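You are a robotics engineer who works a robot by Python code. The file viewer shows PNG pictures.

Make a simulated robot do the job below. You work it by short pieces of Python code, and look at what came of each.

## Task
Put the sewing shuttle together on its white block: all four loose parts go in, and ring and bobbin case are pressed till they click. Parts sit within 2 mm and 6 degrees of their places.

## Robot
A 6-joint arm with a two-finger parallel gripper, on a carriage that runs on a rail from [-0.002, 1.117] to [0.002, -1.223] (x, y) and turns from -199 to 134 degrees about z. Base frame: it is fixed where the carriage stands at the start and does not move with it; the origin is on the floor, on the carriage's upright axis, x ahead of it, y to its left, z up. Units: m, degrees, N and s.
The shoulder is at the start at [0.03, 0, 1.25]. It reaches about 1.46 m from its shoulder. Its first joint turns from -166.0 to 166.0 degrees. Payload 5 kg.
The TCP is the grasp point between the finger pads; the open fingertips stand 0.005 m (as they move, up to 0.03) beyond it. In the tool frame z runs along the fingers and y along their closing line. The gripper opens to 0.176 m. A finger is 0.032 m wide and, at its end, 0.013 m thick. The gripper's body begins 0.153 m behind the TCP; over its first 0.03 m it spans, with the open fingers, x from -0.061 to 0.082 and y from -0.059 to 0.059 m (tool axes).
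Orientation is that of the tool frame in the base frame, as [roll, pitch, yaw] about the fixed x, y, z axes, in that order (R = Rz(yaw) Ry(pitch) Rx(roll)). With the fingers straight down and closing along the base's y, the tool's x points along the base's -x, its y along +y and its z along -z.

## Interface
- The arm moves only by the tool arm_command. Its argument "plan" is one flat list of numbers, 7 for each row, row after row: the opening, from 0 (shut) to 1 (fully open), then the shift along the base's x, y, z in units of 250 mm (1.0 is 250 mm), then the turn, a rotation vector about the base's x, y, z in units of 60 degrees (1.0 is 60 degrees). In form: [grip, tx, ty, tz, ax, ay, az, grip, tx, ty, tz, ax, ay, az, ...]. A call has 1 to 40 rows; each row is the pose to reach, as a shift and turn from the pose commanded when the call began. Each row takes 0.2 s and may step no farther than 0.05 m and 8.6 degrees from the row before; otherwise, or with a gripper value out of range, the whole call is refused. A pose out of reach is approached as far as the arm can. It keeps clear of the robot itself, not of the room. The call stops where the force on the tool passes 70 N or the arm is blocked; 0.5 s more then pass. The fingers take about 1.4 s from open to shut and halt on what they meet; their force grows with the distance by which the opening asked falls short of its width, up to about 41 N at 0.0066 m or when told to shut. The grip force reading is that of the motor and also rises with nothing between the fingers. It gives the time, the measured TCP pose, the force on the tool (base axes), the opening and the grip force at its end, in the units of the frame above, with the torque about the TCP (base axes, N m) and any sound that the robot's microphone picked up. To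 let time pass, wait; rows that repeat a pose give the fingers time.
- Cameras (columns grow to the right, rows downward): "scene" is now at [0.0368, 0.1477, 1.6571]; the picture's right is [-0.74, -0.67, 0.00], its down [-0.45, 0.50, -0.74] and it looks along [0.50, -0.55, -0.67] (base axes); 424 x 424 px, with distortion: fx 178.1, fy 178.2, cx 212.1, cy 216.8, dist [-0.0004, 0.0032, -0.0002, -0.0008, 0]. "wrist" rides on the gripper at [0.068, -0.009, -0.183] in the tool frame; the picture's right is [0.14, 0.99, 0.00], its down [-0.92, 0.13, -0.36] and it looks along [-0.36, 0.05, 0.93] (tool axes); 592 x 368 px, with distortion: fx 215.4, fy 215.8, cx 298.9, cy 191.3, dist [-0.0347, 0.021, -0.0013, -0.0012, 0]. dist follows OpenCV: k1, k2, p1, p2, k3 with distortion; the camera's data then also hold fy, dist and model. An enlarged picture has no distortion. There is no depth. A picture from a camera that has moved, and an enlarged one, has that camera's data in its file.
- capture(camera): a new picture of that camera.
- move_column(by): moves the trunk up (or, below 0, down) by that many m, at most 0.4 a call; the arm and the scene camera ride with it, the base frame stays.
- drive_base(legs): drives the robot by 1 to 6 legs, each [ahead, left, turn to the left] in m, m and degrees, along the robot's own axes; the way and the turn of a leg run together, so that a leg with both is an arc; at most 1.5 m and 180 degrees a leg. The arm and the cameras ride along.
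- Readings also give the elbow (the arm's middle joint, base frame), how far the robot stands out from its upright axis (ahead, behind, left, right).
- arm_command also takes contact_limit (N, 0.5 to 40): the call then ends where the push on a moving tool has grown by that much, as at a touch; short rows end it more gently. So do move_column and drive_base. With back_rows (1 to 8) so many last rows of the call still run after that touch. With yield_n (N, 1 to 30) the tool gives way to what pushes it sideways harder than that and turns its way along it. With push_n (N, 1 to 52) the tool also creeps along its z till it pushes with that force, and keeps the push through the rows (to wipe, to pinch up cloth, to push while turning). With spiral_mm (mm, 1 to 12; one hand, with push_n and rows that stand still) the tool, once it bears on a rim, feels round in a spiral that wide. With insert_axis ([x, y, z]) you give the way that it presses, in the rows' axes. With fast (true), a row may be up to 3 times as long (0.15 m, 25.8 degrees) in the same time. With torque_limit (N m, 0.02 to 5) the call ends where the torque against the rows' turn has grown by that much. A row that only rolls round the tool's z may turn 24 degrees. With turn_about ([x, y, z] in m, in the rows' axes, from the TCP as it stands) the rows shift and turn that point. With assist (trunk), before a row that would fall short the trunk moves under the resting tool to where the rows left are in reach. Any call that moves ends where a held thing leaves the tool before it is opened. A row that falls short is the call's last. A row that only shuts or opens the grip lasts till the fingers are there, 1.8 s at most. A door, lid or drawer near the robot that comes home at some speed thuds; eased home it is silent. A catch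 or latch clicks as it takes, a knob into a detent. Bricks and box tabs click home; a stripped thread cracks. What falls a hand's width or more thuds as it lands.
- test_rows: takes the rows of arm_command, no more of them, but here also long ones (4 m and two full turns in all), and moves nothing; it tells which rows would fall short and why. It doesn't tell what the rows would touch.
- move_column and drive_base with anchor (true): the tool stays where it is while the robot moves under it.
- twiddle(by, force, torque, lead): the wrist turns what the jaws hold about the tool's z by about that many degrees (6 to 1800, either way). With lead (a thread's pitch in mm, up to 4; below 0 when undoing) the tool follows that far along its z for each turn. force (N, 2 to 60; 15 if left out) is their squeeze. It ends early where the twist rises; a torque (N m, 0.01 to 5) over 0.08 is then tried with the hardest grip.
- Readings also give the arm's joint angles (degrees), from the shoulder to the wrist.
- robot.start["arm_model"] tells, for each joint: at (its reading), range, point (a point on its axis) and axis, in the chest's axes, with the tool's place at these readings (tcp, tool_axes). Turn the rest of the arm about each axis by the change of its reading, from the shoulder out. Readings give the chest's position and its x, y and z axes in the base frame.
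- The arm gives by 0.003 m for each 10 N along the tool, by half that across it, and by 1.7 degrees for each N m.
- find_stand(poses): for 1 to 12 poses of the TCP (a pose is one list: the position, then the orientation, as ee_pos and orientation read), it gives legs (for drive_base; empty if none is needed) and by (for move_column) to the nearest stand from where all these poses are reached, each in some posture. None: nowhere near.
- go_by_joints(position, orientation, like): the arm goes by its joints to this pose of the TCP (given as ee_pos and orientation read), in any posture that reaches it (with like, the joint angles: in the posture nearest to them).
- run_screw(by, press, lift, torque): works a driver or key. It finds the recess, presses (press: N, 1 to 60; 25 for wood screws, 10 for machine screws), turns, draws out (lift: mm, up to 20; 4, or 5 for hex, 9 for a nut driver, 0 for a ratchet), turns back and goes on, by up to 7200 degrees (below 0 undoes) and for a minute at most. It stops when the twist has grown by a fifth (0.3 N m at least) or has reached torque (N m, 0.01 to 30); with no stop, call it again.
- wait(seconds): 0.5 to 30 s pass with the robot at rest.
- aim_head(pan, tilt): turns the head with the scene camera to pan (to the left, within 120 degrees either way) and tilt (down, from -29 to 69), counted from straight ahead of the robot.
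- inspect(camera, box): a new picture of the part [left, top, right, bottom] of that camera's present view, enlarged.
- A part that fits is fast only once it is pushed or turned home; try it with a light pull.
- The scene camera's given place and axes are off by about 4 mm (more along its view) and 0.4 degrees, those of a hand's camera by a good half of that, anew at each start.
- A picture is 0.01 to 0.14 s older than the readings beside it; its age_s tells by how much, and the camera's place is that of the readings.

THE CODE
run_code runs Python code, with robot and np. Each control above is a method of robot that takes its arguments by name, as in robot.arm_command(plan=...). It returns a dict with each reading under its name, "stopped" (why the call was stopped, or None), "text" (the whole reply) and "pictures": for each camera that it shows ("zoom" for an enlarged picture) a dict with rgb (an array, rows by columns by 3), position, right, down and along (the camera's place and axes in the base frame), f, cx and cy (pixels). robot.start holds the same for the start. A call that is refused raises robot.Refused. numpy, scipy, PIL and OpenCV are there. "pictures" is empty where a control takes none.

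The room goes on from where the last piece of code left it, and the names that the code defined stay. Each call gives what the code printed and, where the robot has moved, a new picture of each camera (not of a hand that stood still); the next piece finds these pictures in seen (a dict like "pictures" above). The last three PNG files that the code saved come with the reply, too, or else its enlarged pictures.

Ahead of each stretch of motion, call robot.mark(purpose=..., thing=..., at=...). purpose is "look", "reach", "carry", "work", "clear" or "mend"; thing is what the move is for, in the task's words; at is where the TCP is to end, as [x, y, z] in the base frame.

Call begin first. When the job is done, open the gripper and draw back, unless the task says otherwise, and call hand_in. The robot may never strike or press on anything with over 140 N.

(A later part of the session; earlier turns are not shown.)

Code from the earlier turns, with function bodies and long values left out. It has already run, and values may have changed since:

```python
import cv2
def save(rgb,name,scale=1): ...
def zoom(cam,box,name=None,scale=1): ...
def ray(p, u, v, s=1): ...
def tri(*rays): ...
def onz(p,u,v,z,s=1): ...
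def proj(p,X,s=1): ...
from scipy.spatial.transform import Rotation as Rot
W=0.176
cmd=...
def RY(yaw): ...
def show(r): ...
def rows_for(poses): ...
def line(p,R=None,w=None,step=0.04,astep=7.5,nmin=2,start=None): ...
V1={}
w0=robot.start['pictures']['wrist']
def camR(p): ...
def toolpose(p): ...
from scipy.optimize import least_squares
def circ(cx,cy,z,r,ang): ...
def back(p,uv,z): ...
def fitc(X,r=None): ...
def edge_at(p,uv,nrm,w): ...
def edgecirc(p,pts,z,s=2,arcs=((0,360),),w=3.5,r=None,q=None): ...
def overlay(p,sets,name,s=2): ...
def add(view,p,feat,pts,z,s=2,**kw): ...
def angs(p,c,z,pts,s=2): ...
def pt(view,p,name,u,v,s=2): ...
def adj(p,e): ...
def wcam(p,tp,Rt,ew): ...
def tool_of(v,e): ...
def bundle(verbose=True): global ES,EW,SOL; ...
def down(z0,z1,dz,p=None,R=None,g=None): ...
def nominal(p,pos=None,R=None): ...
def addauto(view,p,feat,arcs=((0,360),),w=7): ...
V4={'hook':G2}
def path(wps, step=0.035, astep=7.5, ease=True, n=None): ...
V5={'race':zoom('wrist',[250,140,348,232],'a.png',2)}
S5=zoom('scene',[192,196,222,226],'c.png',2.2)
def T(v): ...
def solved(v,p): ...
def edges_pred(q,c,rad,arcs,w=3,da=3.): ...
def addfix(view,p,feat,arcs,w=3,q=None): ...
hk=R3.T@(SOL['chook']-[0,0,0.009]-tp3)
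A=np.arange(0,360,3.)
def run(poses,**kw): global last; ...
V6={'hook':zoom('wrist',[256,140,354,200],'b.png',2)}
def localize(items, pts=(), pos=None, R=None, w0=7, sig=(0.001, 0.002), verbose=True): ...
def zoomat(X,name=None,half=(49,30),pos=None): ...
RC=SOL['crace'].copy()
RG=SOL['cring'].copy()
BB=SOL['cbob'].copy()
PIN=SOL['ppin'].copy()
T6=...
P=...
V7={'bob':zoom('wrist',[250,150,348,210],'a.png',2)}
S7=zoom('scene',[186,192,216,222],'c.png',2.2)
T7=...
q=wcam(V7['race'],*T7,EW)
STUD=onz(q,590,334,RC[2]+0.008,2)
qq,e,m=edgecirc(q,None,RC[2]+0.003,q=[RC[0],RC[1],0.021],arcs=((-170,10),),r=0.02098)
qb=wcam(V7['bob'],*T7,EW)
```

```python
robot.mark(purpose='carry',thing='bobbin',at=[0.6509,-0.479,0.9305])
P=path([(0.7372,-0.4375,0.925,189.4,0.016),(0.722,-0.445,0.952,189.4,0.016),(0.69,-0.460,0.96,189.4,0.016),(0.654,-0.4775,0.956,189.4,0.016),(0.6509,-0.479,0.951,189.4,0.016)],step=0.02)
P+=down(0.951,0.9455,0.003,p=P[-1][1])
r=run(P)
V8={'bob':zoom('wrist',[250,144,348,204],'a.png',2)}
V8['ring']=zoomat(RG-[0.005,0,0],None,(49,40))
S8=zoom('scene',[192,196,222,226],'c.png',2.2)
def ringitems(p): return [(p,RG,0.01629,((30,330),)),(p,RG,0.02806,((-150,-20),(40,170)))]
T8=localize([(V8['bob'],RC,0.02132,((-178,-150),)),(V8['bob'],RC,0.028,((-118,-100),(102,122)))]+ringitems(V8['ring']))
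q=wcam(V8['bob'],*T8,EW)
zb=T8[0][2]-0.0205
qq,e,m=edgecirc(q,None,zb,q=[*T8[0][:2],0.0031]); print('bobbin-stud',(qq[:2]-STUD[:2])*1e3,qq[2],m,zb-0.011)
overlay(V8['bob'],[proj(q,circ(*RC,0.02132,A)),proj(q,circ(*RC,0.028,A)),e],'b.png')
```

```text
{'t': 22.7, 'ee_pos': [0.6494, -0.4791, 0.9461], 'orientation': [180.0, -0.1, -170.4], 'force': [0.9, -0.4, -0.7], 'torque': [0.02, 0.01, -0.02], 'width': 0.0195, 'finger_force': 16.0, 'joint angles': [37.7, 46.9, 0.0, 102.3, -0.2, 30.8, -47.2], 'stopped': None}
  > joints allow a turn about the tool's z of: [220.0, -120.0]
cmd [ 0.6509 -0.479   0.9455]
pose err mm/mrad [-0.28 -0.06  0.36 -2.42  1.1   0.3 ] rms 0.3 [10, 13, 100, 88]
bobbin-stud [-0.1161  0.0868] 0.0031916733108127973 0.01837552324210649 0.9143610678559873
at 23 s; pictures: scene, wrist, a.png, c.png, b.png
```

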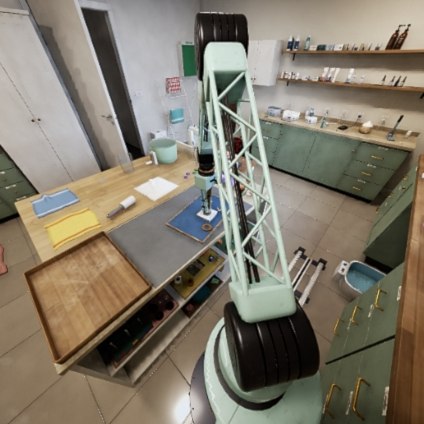

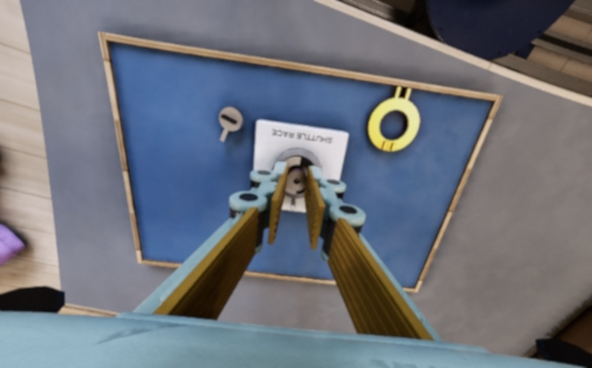

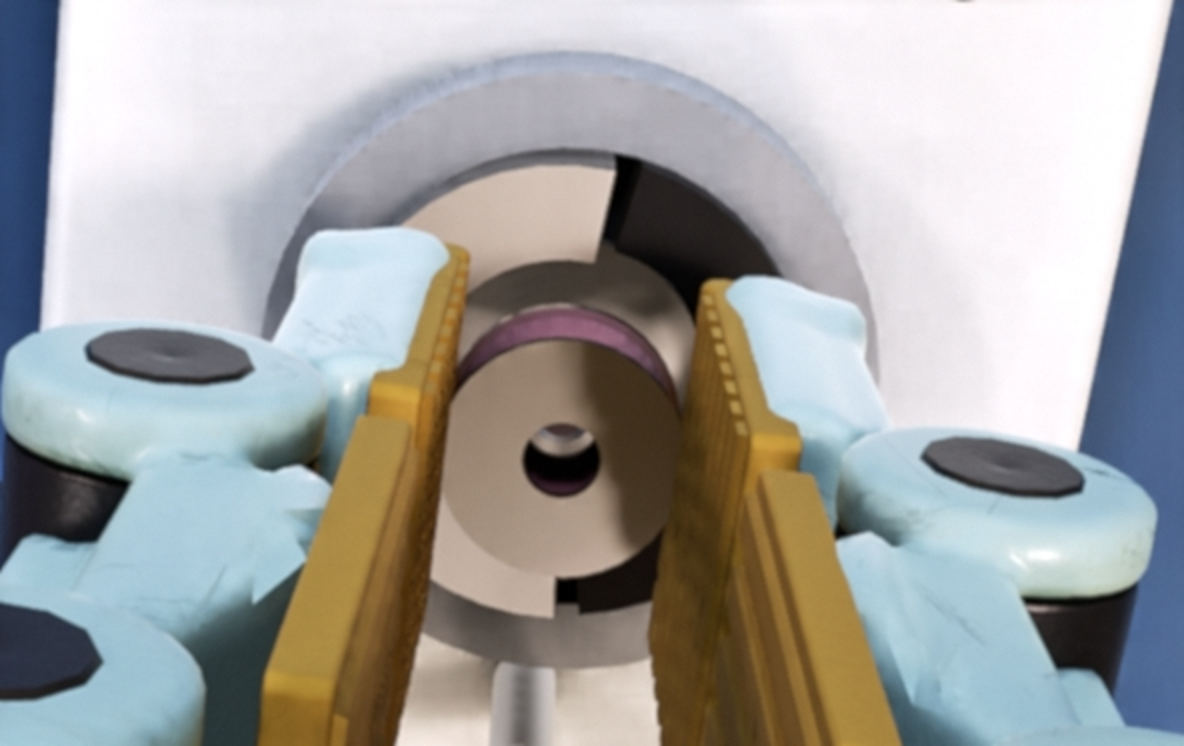

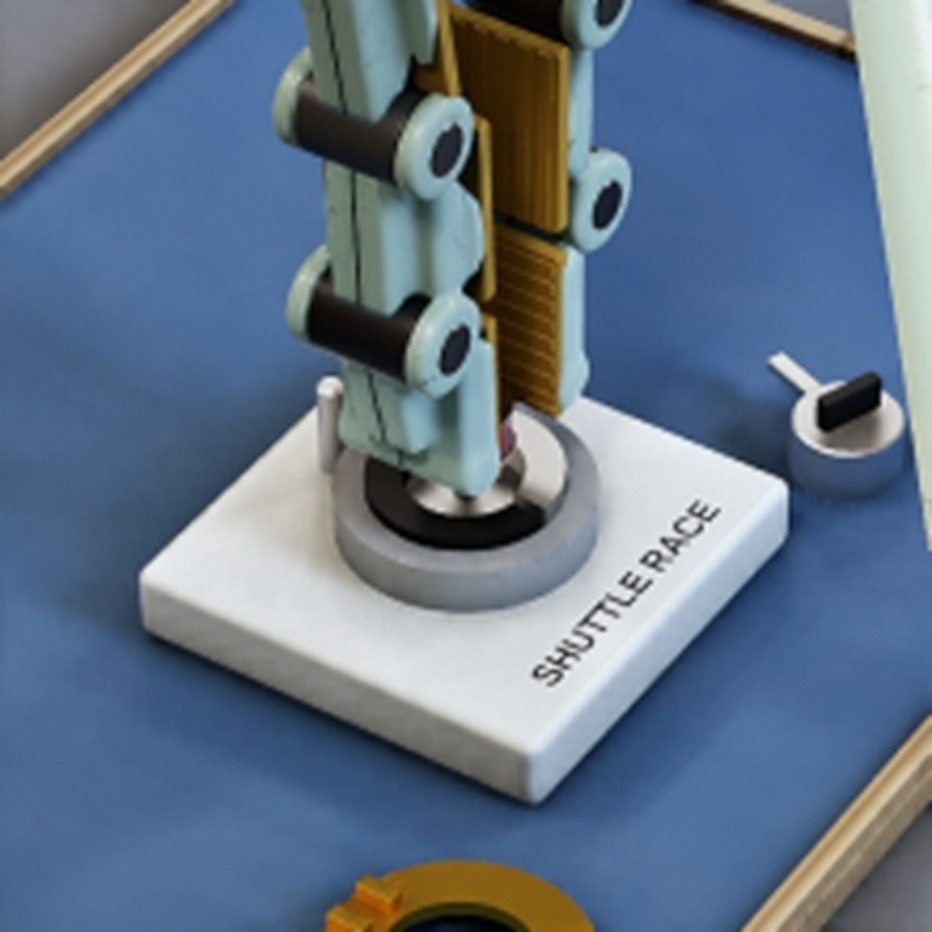

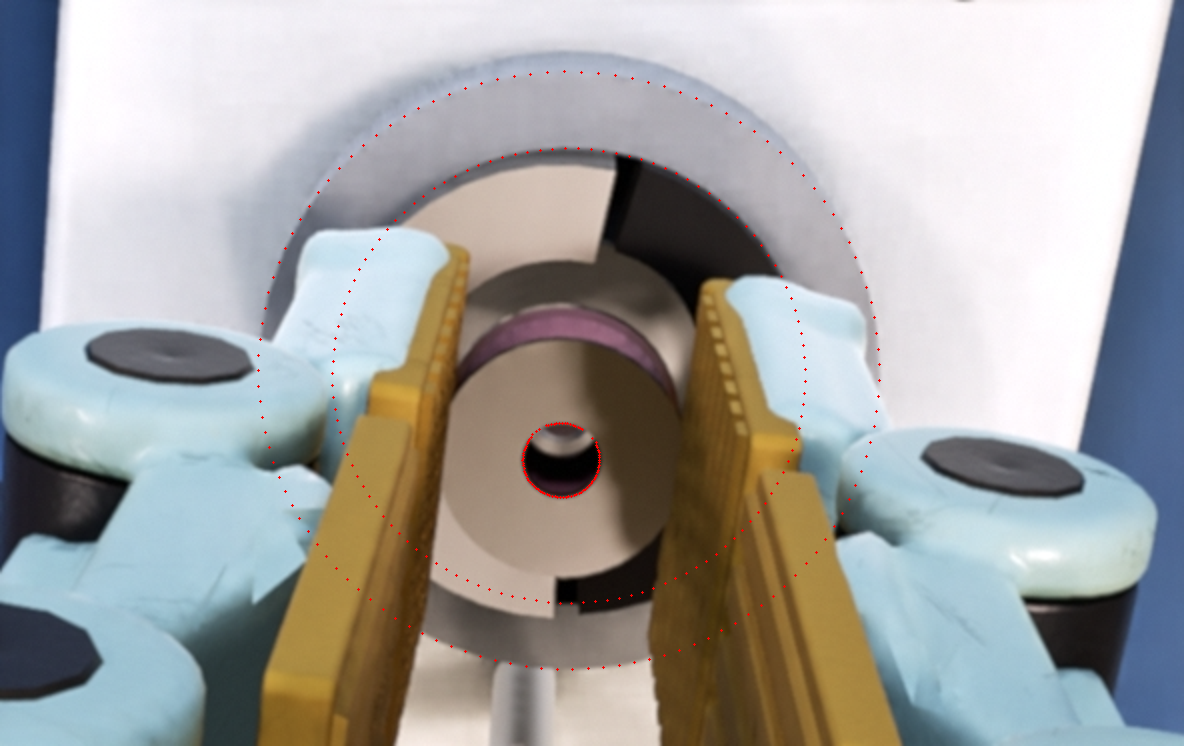

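```python
P=down(0.9455,0.9405,0.001)+down(0.9405,0.9325,0.002)+down(0.9325,0.9300,0.0009)
r=run(P,contact_limit=4)
V9={'bob':zoom('wrist',[250,144,348,204],'a.png',2)}
V9['ring']=zoomat(RG-[0.005,0,0],None,(49,40))
S9=zoom('scene',[192,196,222,226],'c.png',2.2)
T9=localize([(V9['bob'],RC,0.02132,((-178,-150),)),(V9['bob'],RC,0.028,((-118,-100),(102,122)))]+ringitems(V9['ring']))
print(T9[0],'bobbin bottom',T9[0][2]-0.0315)
```

```text
{'t': 25.8, 'ee_pos': [0.6502, -0.4794, 0.9341], 'orientation': [180.0, -0.1, -170.4], 'force': [0.0, 0.2, -0.5], 'torque': [0.04, 0.03, 0.05], 'width': 0.0195, 'finger_force': 16.0, 'joint angles': [37.7, 47.9, 0.0, 102.4, -0.1, 29.8, -47.2], 'stopped': "stopped in row 12: the force on the tool changed by as much as was asked; the commanded pose now lies on the row's line, as far along as the tool got"}
  > joints allow a turn about the tool's z of: [220.0, -120.0]
  > stopped in row 12: the force on the tool changed by as much as was asked; the commanded pose now lies on the row's line, as far along as the tool got
cmd [ 0.6509 -0.479   0.9304]
pose err mm/mrad [-0.04  0.13  2.5  -1.8   1.22  0.59] rms 0.36 [10, 13, 100, 88]
[ 0.6509 -0.4789  0.9329] bobbin bottom 0.9014199760632822
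at 26 s; pictures: scene, wrist, a.png, c.png
```

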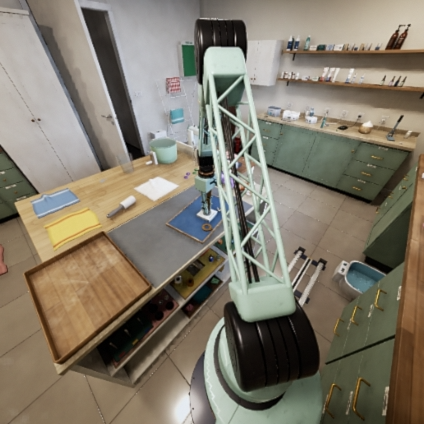

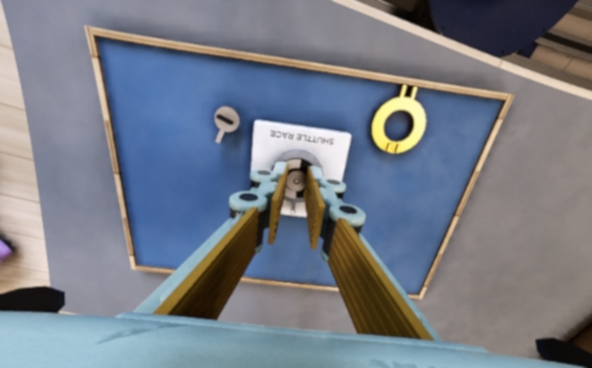

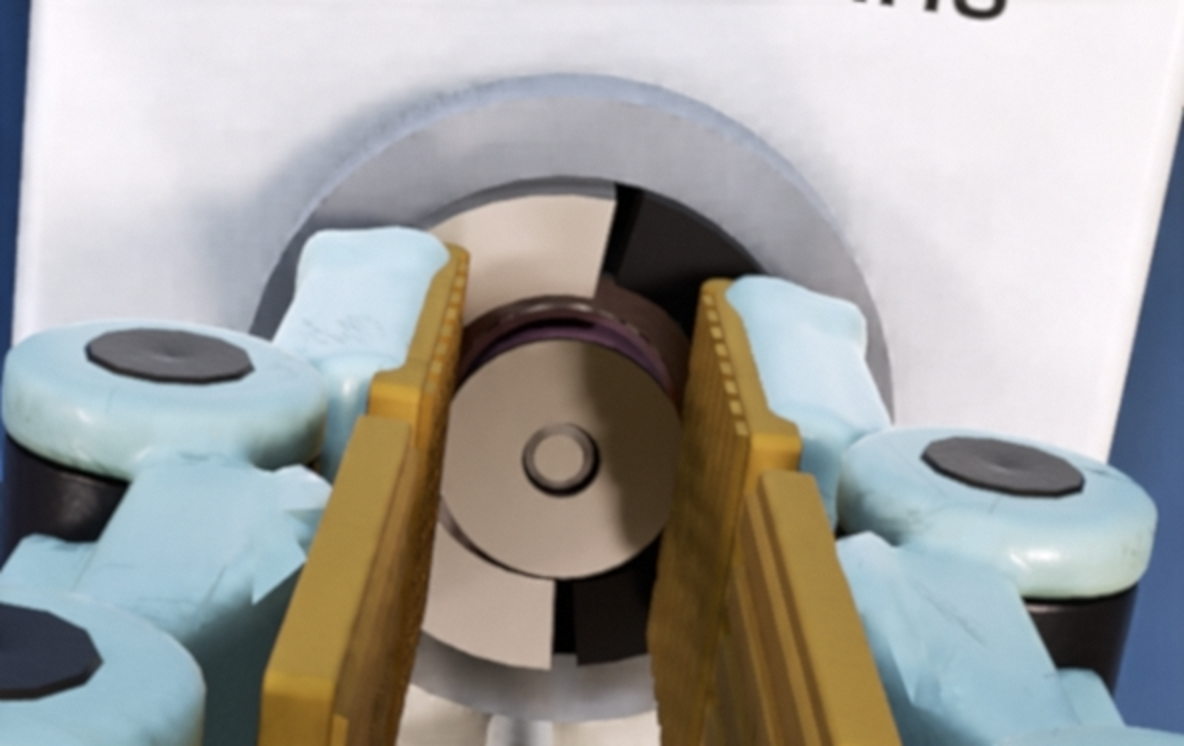

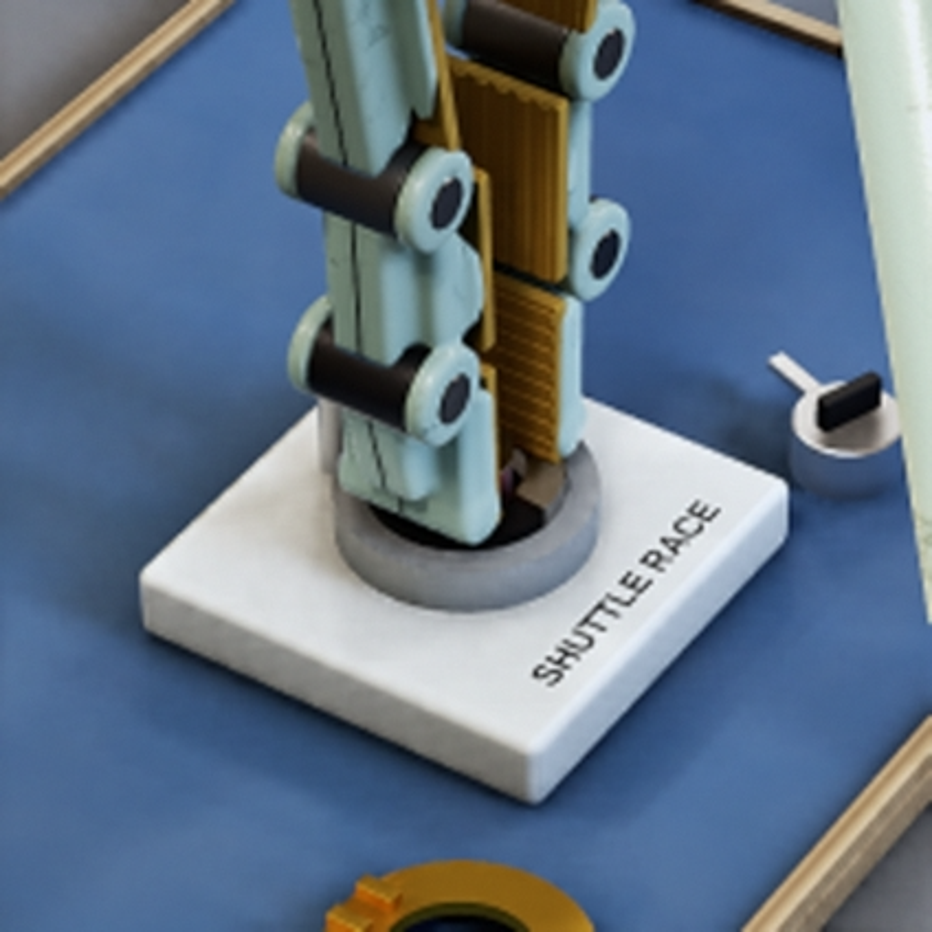

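```python
cmd['p'][2]=0.9326
q6=wcam(V6['ring'],*T6,EW)
print('fork');angs(q6,RG[:2],RG[2],[(607,29),(643,34),(708,45),(743,51)])
q1=solved('V1',V1['ring']);angs(q1,RG[:2],RG[2],[(648,54),(681,60),(737,70),(770,76)])
print('notch');angs(q6,RG[:2],RG[2]+0.004,[(501,581),(479,657),(556,590),(533,666)])
def ortho(q,c,half=0.045,n=900,ang=0):
    t=np.linspace(-half,half,n); U,V=np.meshgrid(t,t); ca,sa=np.cos(np.radians(ang)),np.sin(np.radians(ang))
    X=np.c_[(c[0]+ca*U+sa*V).ravel(),(c[1]+sa*U-ca*V).ravel(),np.full(n*n,c[2])]
    uv=proj(q,X).reshape(n,n,2).astype(np.float32)
    im=cv2.remap(q['rgb'],uv[...,0],uv[...,1],cv2.INTER_CUBIC).copy()
    im[n//2,::4]=(255,0,0); im[::4,n//2]=(255,0,0); return im
save(ortho(q6,RG,ang=-167),'a.png')
qa=solved('V1',V1['case']);qb=solved('V5',V5['case']);qc=solved('V4',V4['case']);qs=adj(S5,ES)
print('horn tip',tri(ray(qa,479,590,2),ray(qb,243.5,294.5,1),ray(qs,775,357,2.2)))
save(V5['case']['rgb'],'b.png',2)
save(V4['case']['rgb'],'c.png',2)
```

```text
fork
(607, 29) -159.55 39.47
(643, 34) -165.21 38.98
(708, 45) -175.69 38.92
(743, 51) 178.72 39.42
(648, 54) -159.43 39.18
(681, 60) -165.33 38.63
(737, 70) -175.52 38.67
(770, 76) 178.57 39.26
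notch
(501, 581) -1.37 18.27
(479, 657) 2.21 26.87
(556, 590) 19.08 18.3
(533, 666) 16.01 26.97
horn tip (array([ 0.6431, -0.5684,  0.8874]), [0.0001, 0.0001, 0.0002])
at 26 s; pictures: a.png, b.png, c.png
```

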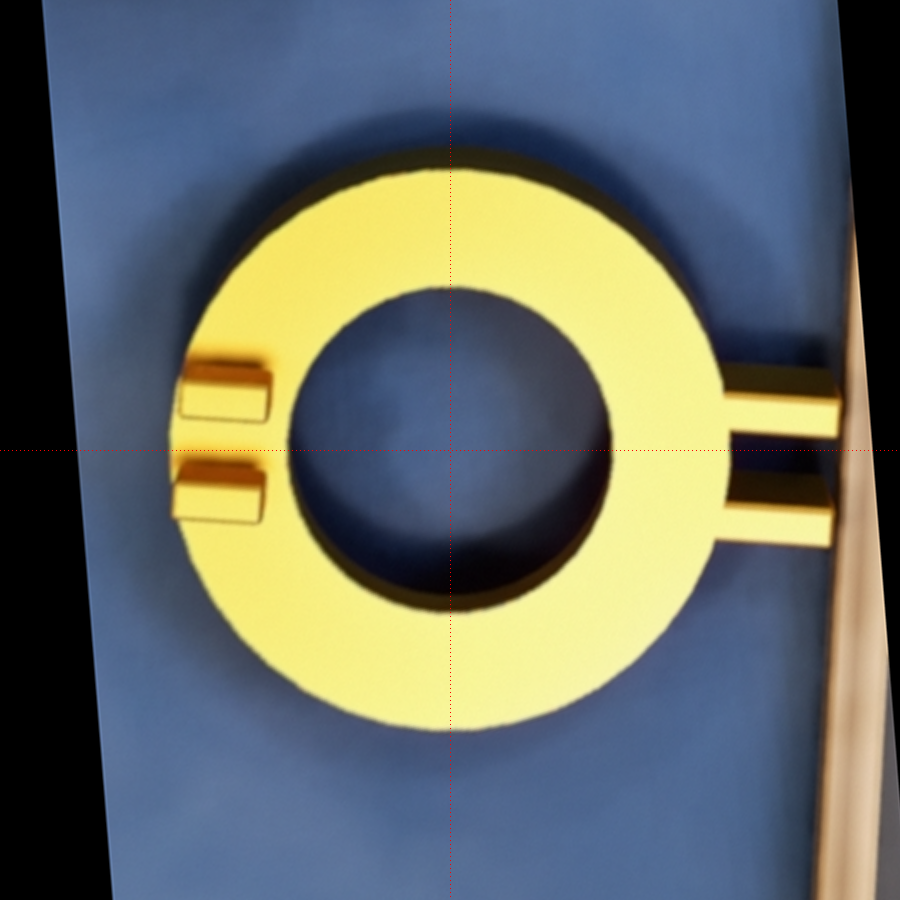

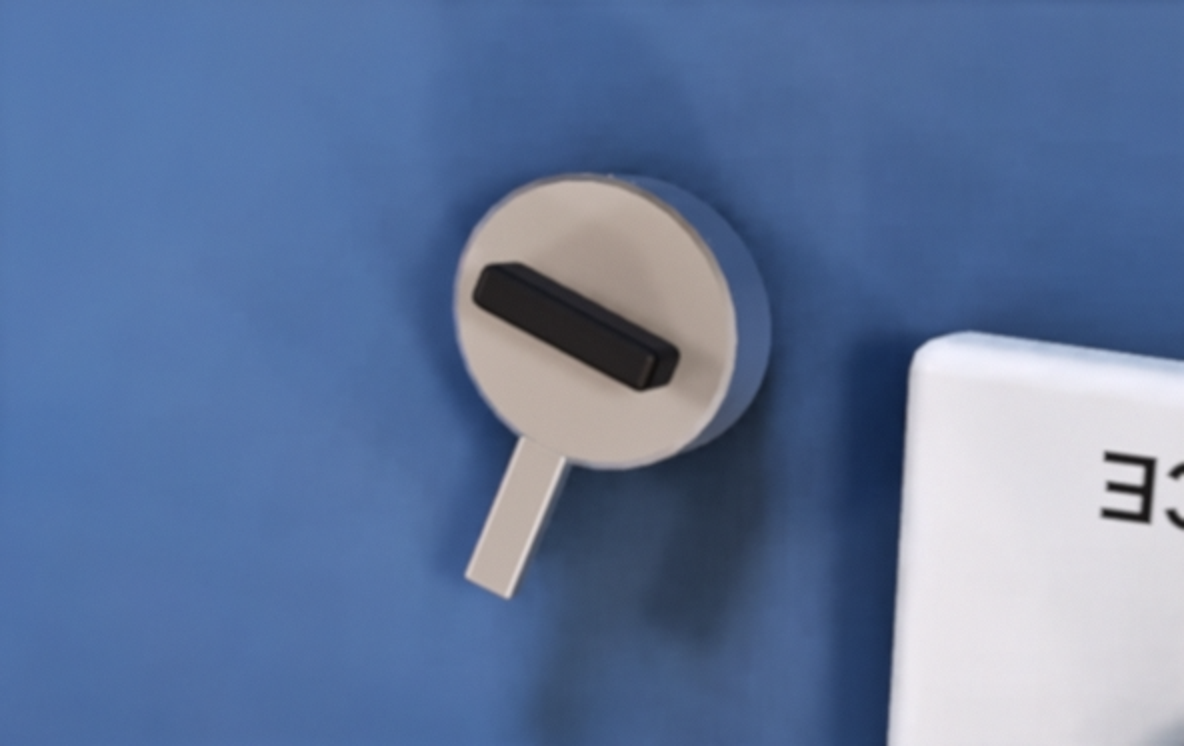

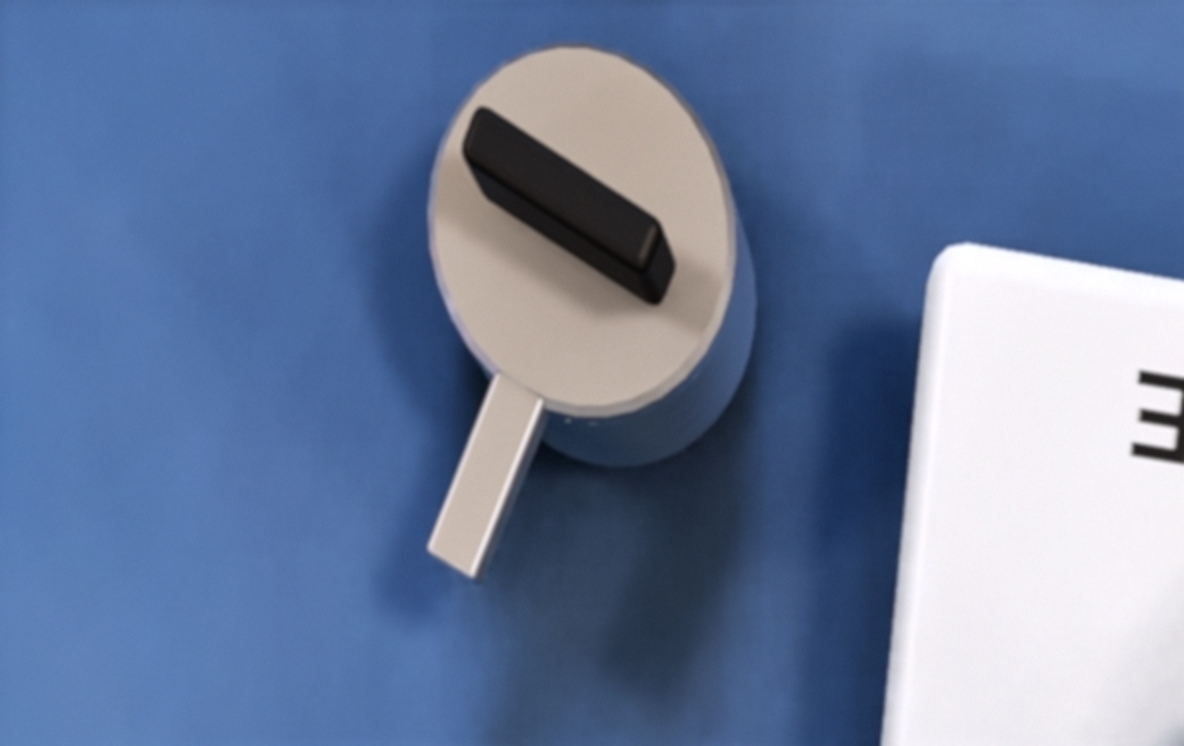

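```python
def loc(X,yaw):
    a_=np.radians(yaw-180); d=X[:2]-RG[:2]; return np.round(np.array([d@[np.cos(a_),np.sin(a_)],d@[-np.sin(a_),np.cos(a_)]])*1e3,1)
for yaw in (189.5,177.5):
    print(yaw,'block corner',loc(onz(q6,116,510,0.892,2),yaw),loc(onz(q6,90,483,0.876,2),yaw),'rim',loc(onz(q6,420,3,0.875,2),yaw),loc(onz(q6,1100,110,0.875,2),yaw))
for z in (0.874,0.875,0.876): print(z,np.linalg.norm(onz(q6,293,440,z,2)[:2]-RG[:2]))
```

```text
189.5 block corner [ 15.8 -50.1] [ 14.5 -49.8] rim [-39.5 -25.4] [-39.6  51.4]
177.5 block corner [ 25.9 -45.7] [ 24.6 -45.7] rim [-33.3 -33. ] [-49.4  42. ]
0.874 0.02774439528875354
0.875 0.02805385495965423
0.876 0.028363751209568668
at 26 s; pictures: none, as the robot has not moved
```

```python
robot.mark(purpose='clear',thing='bobbin',at=[0.6509,-0.479,0.948])
r=run([(0.028/W,cmd['p'].copy(),cmd['R'])])
G=zoom('wrist',[250,144,348,204],'b.png',2)
robot.mark(purpose='reach',thing='ring',at=[0.5705,-0.3918,0.9005])
P=path([(0.6503,-0.4783,0.946,189.4,0.032),(0.625,-0.451,0.953,186,0.052),(0.574,-0.3955,0.936,178,0.066),(0.5705,-0.3918,0.918,177.5,0.066),(0.5705,-0.3918,0.905,177.5,0.066)],step=0.018)
P+=down(0.905,0.9005,0.003,p=P[-1][1],R=P[-1][2],g=P[-1][0])
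r=run(P)
V10={'ring':zoom('wrist',[240,130,356,212],'a.png',2)}
S10=zoom('scene',[192,206,222,236],'c.png',2.2)
```

```text
{'t': 26.4, 'ee_pos': [0.6503, -0.4798, 0.9349], 'orientation': [180.0, -0.1, -170.4], 'force': [0.0, 1.0, 1.2], 'torque': [-0.01, -0.03, -0.04], 'width': 0.028, 'finger_force': 0.1, 'joint angles': [37.7, 47.8, 0.0, 102.4, -0.2, 29.8, -47.1], 'stopped': None}
  > mean force: [-0.19, 0.38, 0.71]
  > joints allow a turn about the tool's z of: [220.0, -120.0]
cmd [ 0.6509 -0.479   0.9326]
{'t': 29.6, 'ee_pos': [0.571, -0.3926, 0.9019], 'orientation': [179.9, -0.1, 177.6], 'force': [0.4, 0.1, 0.5], 'torque': [0.01, 0.01, 0.0], 'width': 0.0634, 'finger_force': 0.1, 'joint angles': [36.0, 45.4, 0.0, 118.4, -0.2, 16.2, -33.4], 'stopped': None}
  > joints allow a turn about the tool's z of: [200.0, -140.0]
cmd [ 0.5705 -0.3918  0.9005]
at 30 s; pictures: scene, wrist, b.png, a.png, c.png
```

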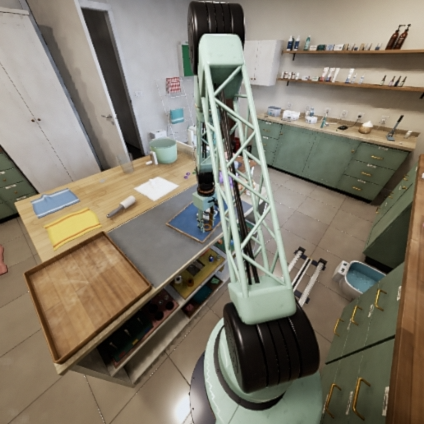

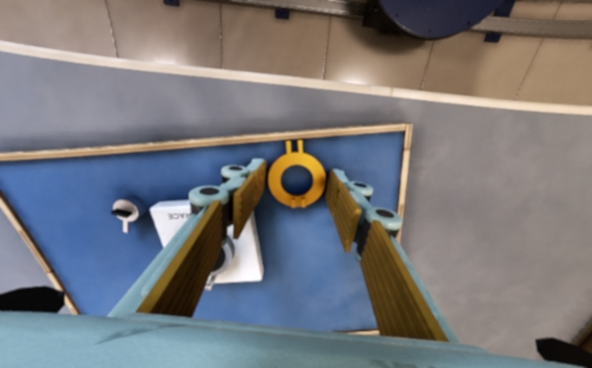

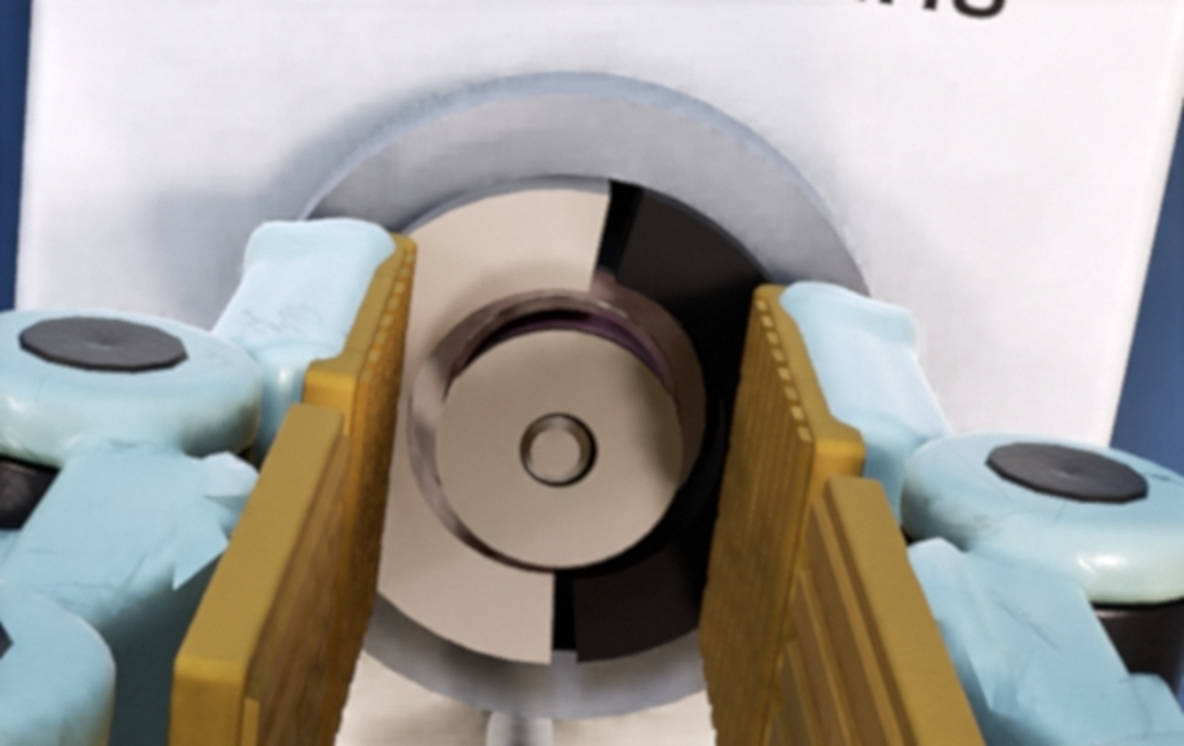

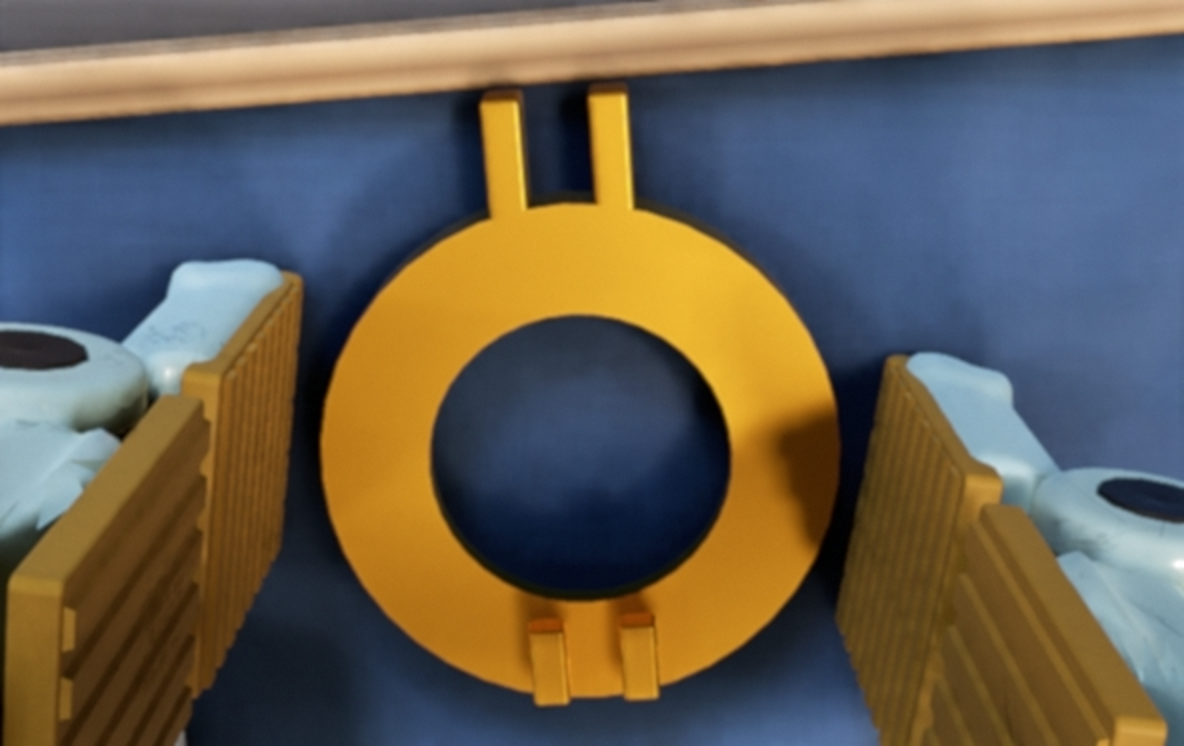

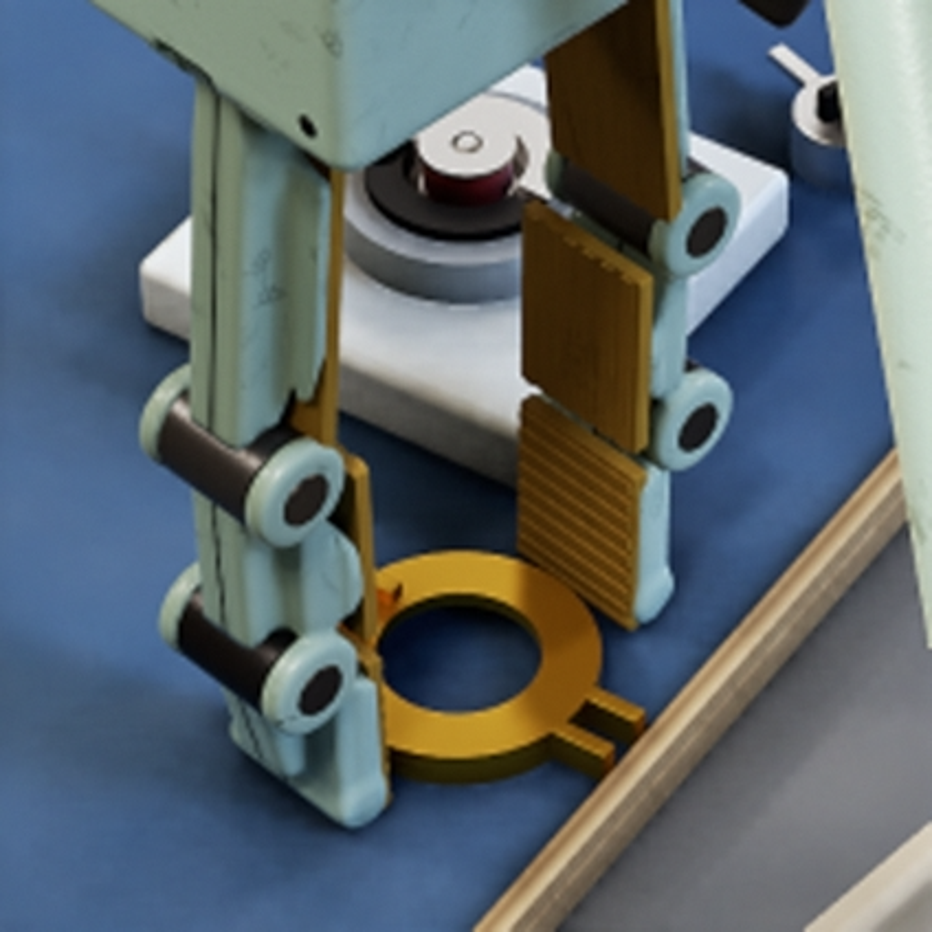

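```python
T10=localize([(V10['ring'],RG,0.01629,((30,330),)),(V10['ring'],RG,0.02806,((-150,-20),(40,170)))])
print('ring in tool',T10[1].T@(RG-T10[0])*1e3)
r=run([(0.046/W,cmd['p'].copy(),cmd['R'])])
G=zoom('wrist',[240,130,356,212],'a.png',2)
q=wcam(G,*T10,EW)
qq,e,m=edgecirc(q,None,RG[2],q=[*RG[:2],0.01629],w=5); print(qq,m,'ring in tool',T10[1].T@(np.r_[qq[:2],RG[2]]-T10[0])*1e3)
save(ortho(q,np.r_[qq[:2],RG[2]],ang=189.55),'b.png')
P=path([(0.5705,-0.3918,0.925,177.5,0.046),(0.580,-0.402,0.955,150,0.046),(0.615,-0.440,0.962,80,0.046),(0.649,-0.477,0.957,4,0.046),(0.6506,-0.4786,0.952,-2.05,0.046)],step=0.02,astep=7.2)
print(len(P),robot.test_rows(plan=rows_for(P))['text'])
print([round((P[i+1][2]*P[i][2].inv()).magnitude()*57.3,1) for i in range(len(P)-1)])
```

```text
pose err mm/mrad [ 0.99 -0.18  0.03 -0.8  -0.07 -0.  ] rms 0.25 [100, 88]
ring in tool [ 0.9543  0.1831 18.7243]
{'t': 30.4, 'ee_pos': [0.5709, -0.3926, 0.9022], 'orientation': [179.9, -0.1, 177.6], 'force': [0.1, 0.2, 1.8], 'torque': [0.01, -0.03, -0.05], 'width': 0.055, 'finger_force': 34.1, 'joint angles': [36.0, 45.4, 0.0, 118.4, 0.0, 16.2, -33.5], 'stopped': None}
  > mean force: [0.21, 0.33, 0.28]
  > joints allow a turn about the tool's z of: [200.0, -140.0]
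cmd [ 0.5705 -0.3918  0.9005]
[ 0.5705 -0.392   0.0163] 0.0212411117231949 ring in tool [ 0.9436 -0.0502 18.7245]
32 every row is in reach
[0.0, 0.9, 5.0, 7.6, 8.3, 7.0, 6.3, 6.3, 6.3, 6.3, 6.3, 6.3, 6.3, 6.3, 6.3, 6.3, 6.3, 6.3, 6.3, 6.3, 6.3, 6.3, 6.3, 6.3, 6.3, 6.3, 6.3, 6.3, 6.3, 4.2, 2.1]
at 30 s; pictures: scene, wrist, a.png, b.png
```

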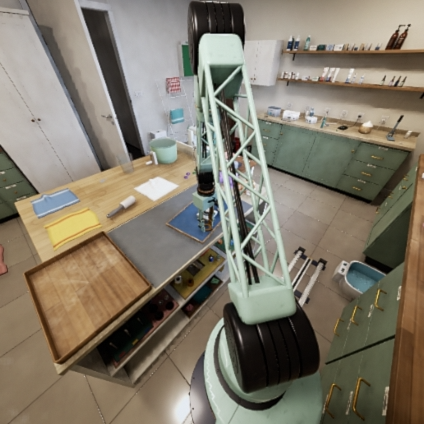

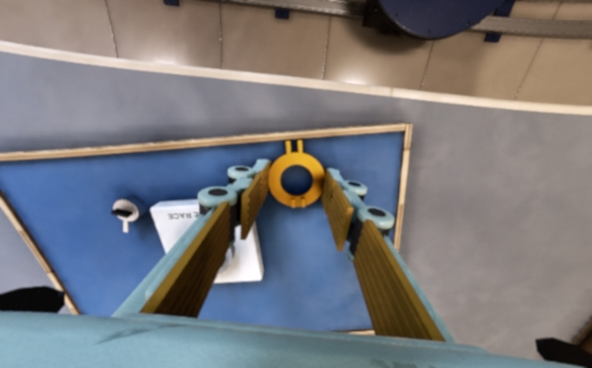

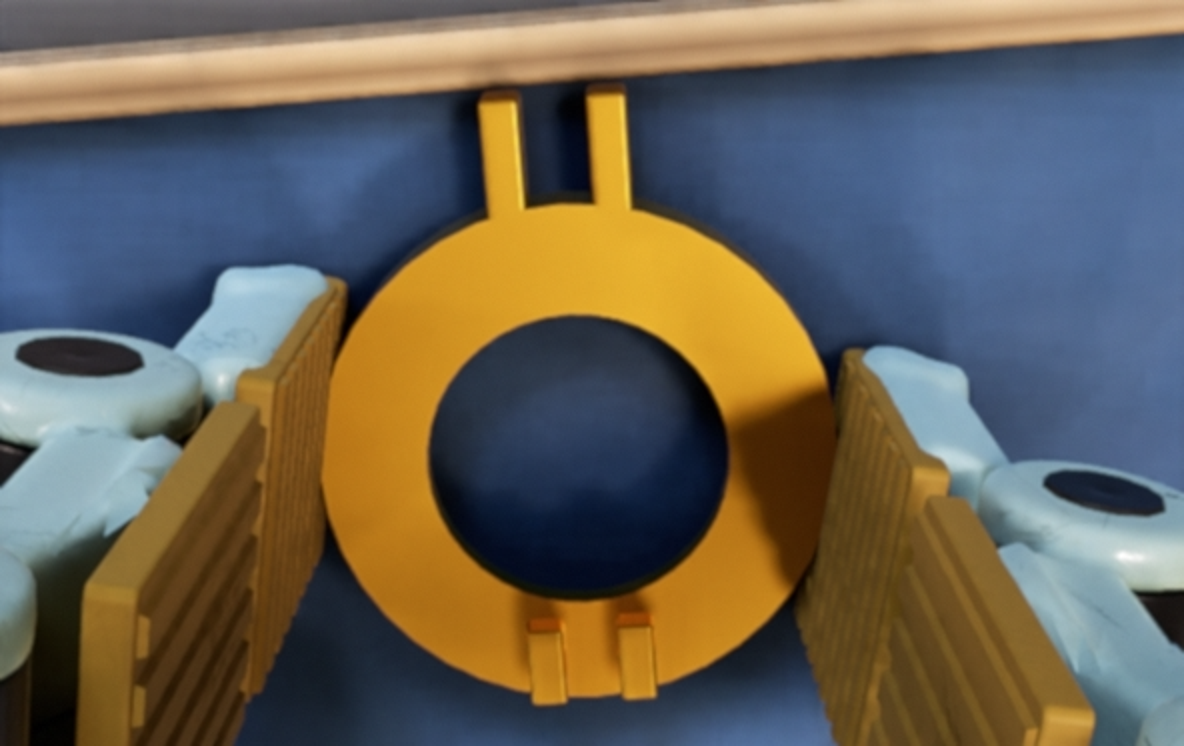

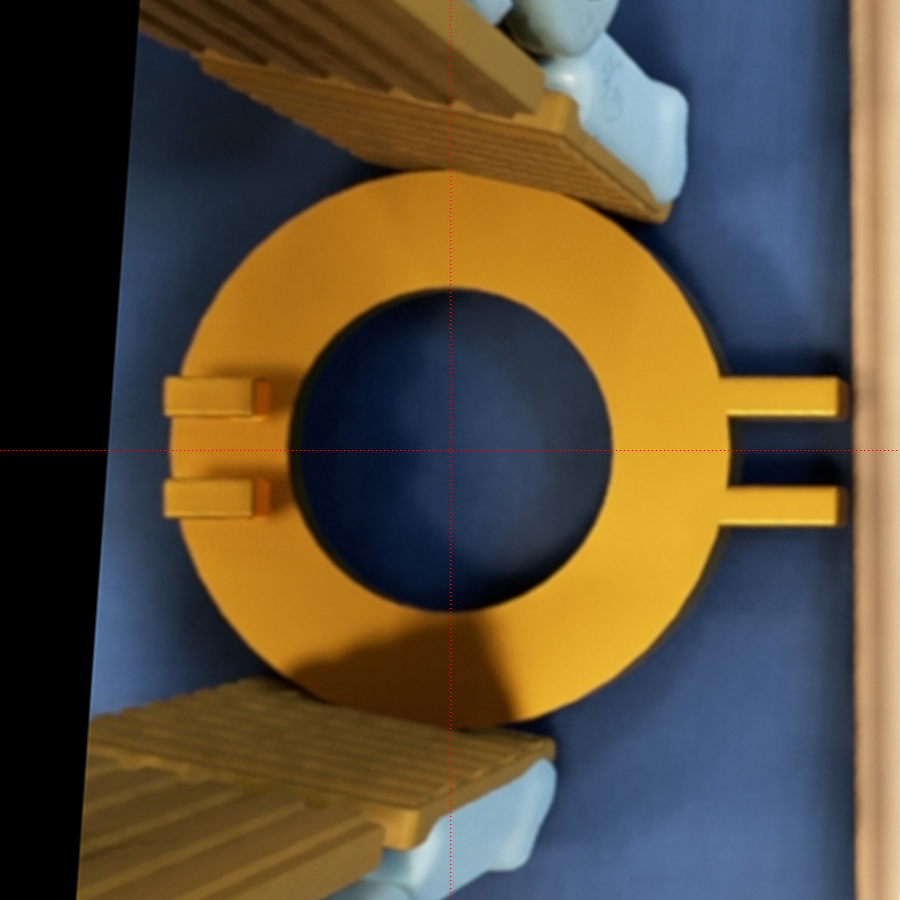

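```python
rt=T10[1].T@(np.r_[qq[:2],RG[2]]-T10[0])
robot.mark(purpose='carry',thing='ring',at=[0.6497,-0.4786,0.929])
P=path([(0.5705,-0.3918,0.925,177.5,0.046),(0.580,-0.402,0.955,150,0.046),(0.615,-0.440,0.962,80,0.046),(0.648,-0.477,0.955,4,0.046),(0.6497,-0.4786,0.95,-1.95,0.046)],step=0.02,astep=7.2)
P+=down(0.95,0.943,0.003,p=P[-1][1],R=P[-1][2],g=P[-1][0])
r=run(P)
V11={'ring':zoom('wrist',[240,130,356,212],'a.png',2)}
S11=zoom('scene',[192,196,222,226],'c.png',2.2)
V11['case']=zoomat(np.array([0.622,-0.564,0.888]),'b.png',(49,34))
```

```text
{'t': 37.7, 'ee_pos': [0.6492, -0.4796, 0.9441], 'orientation': [-180.0, 0.0, -1.7], 'force': [0.4, 0.1, -0.9], 'torque': [0.01, 0.01, 0.02], 'width': 0.055, 'finger_force': 33.8, 'joint angles': [37.7, 47.1, 0.0, 102.5, -0.1, 30.5, 144.2], 'stopped': None}
  > joints allow a turn about the tool's z of: [30.0, -310.0]
cmd [ 0.6497 -0.4786  0.943 ]
at 38 s; pictures: scene, wrist, a.png, c.png, b.png
```

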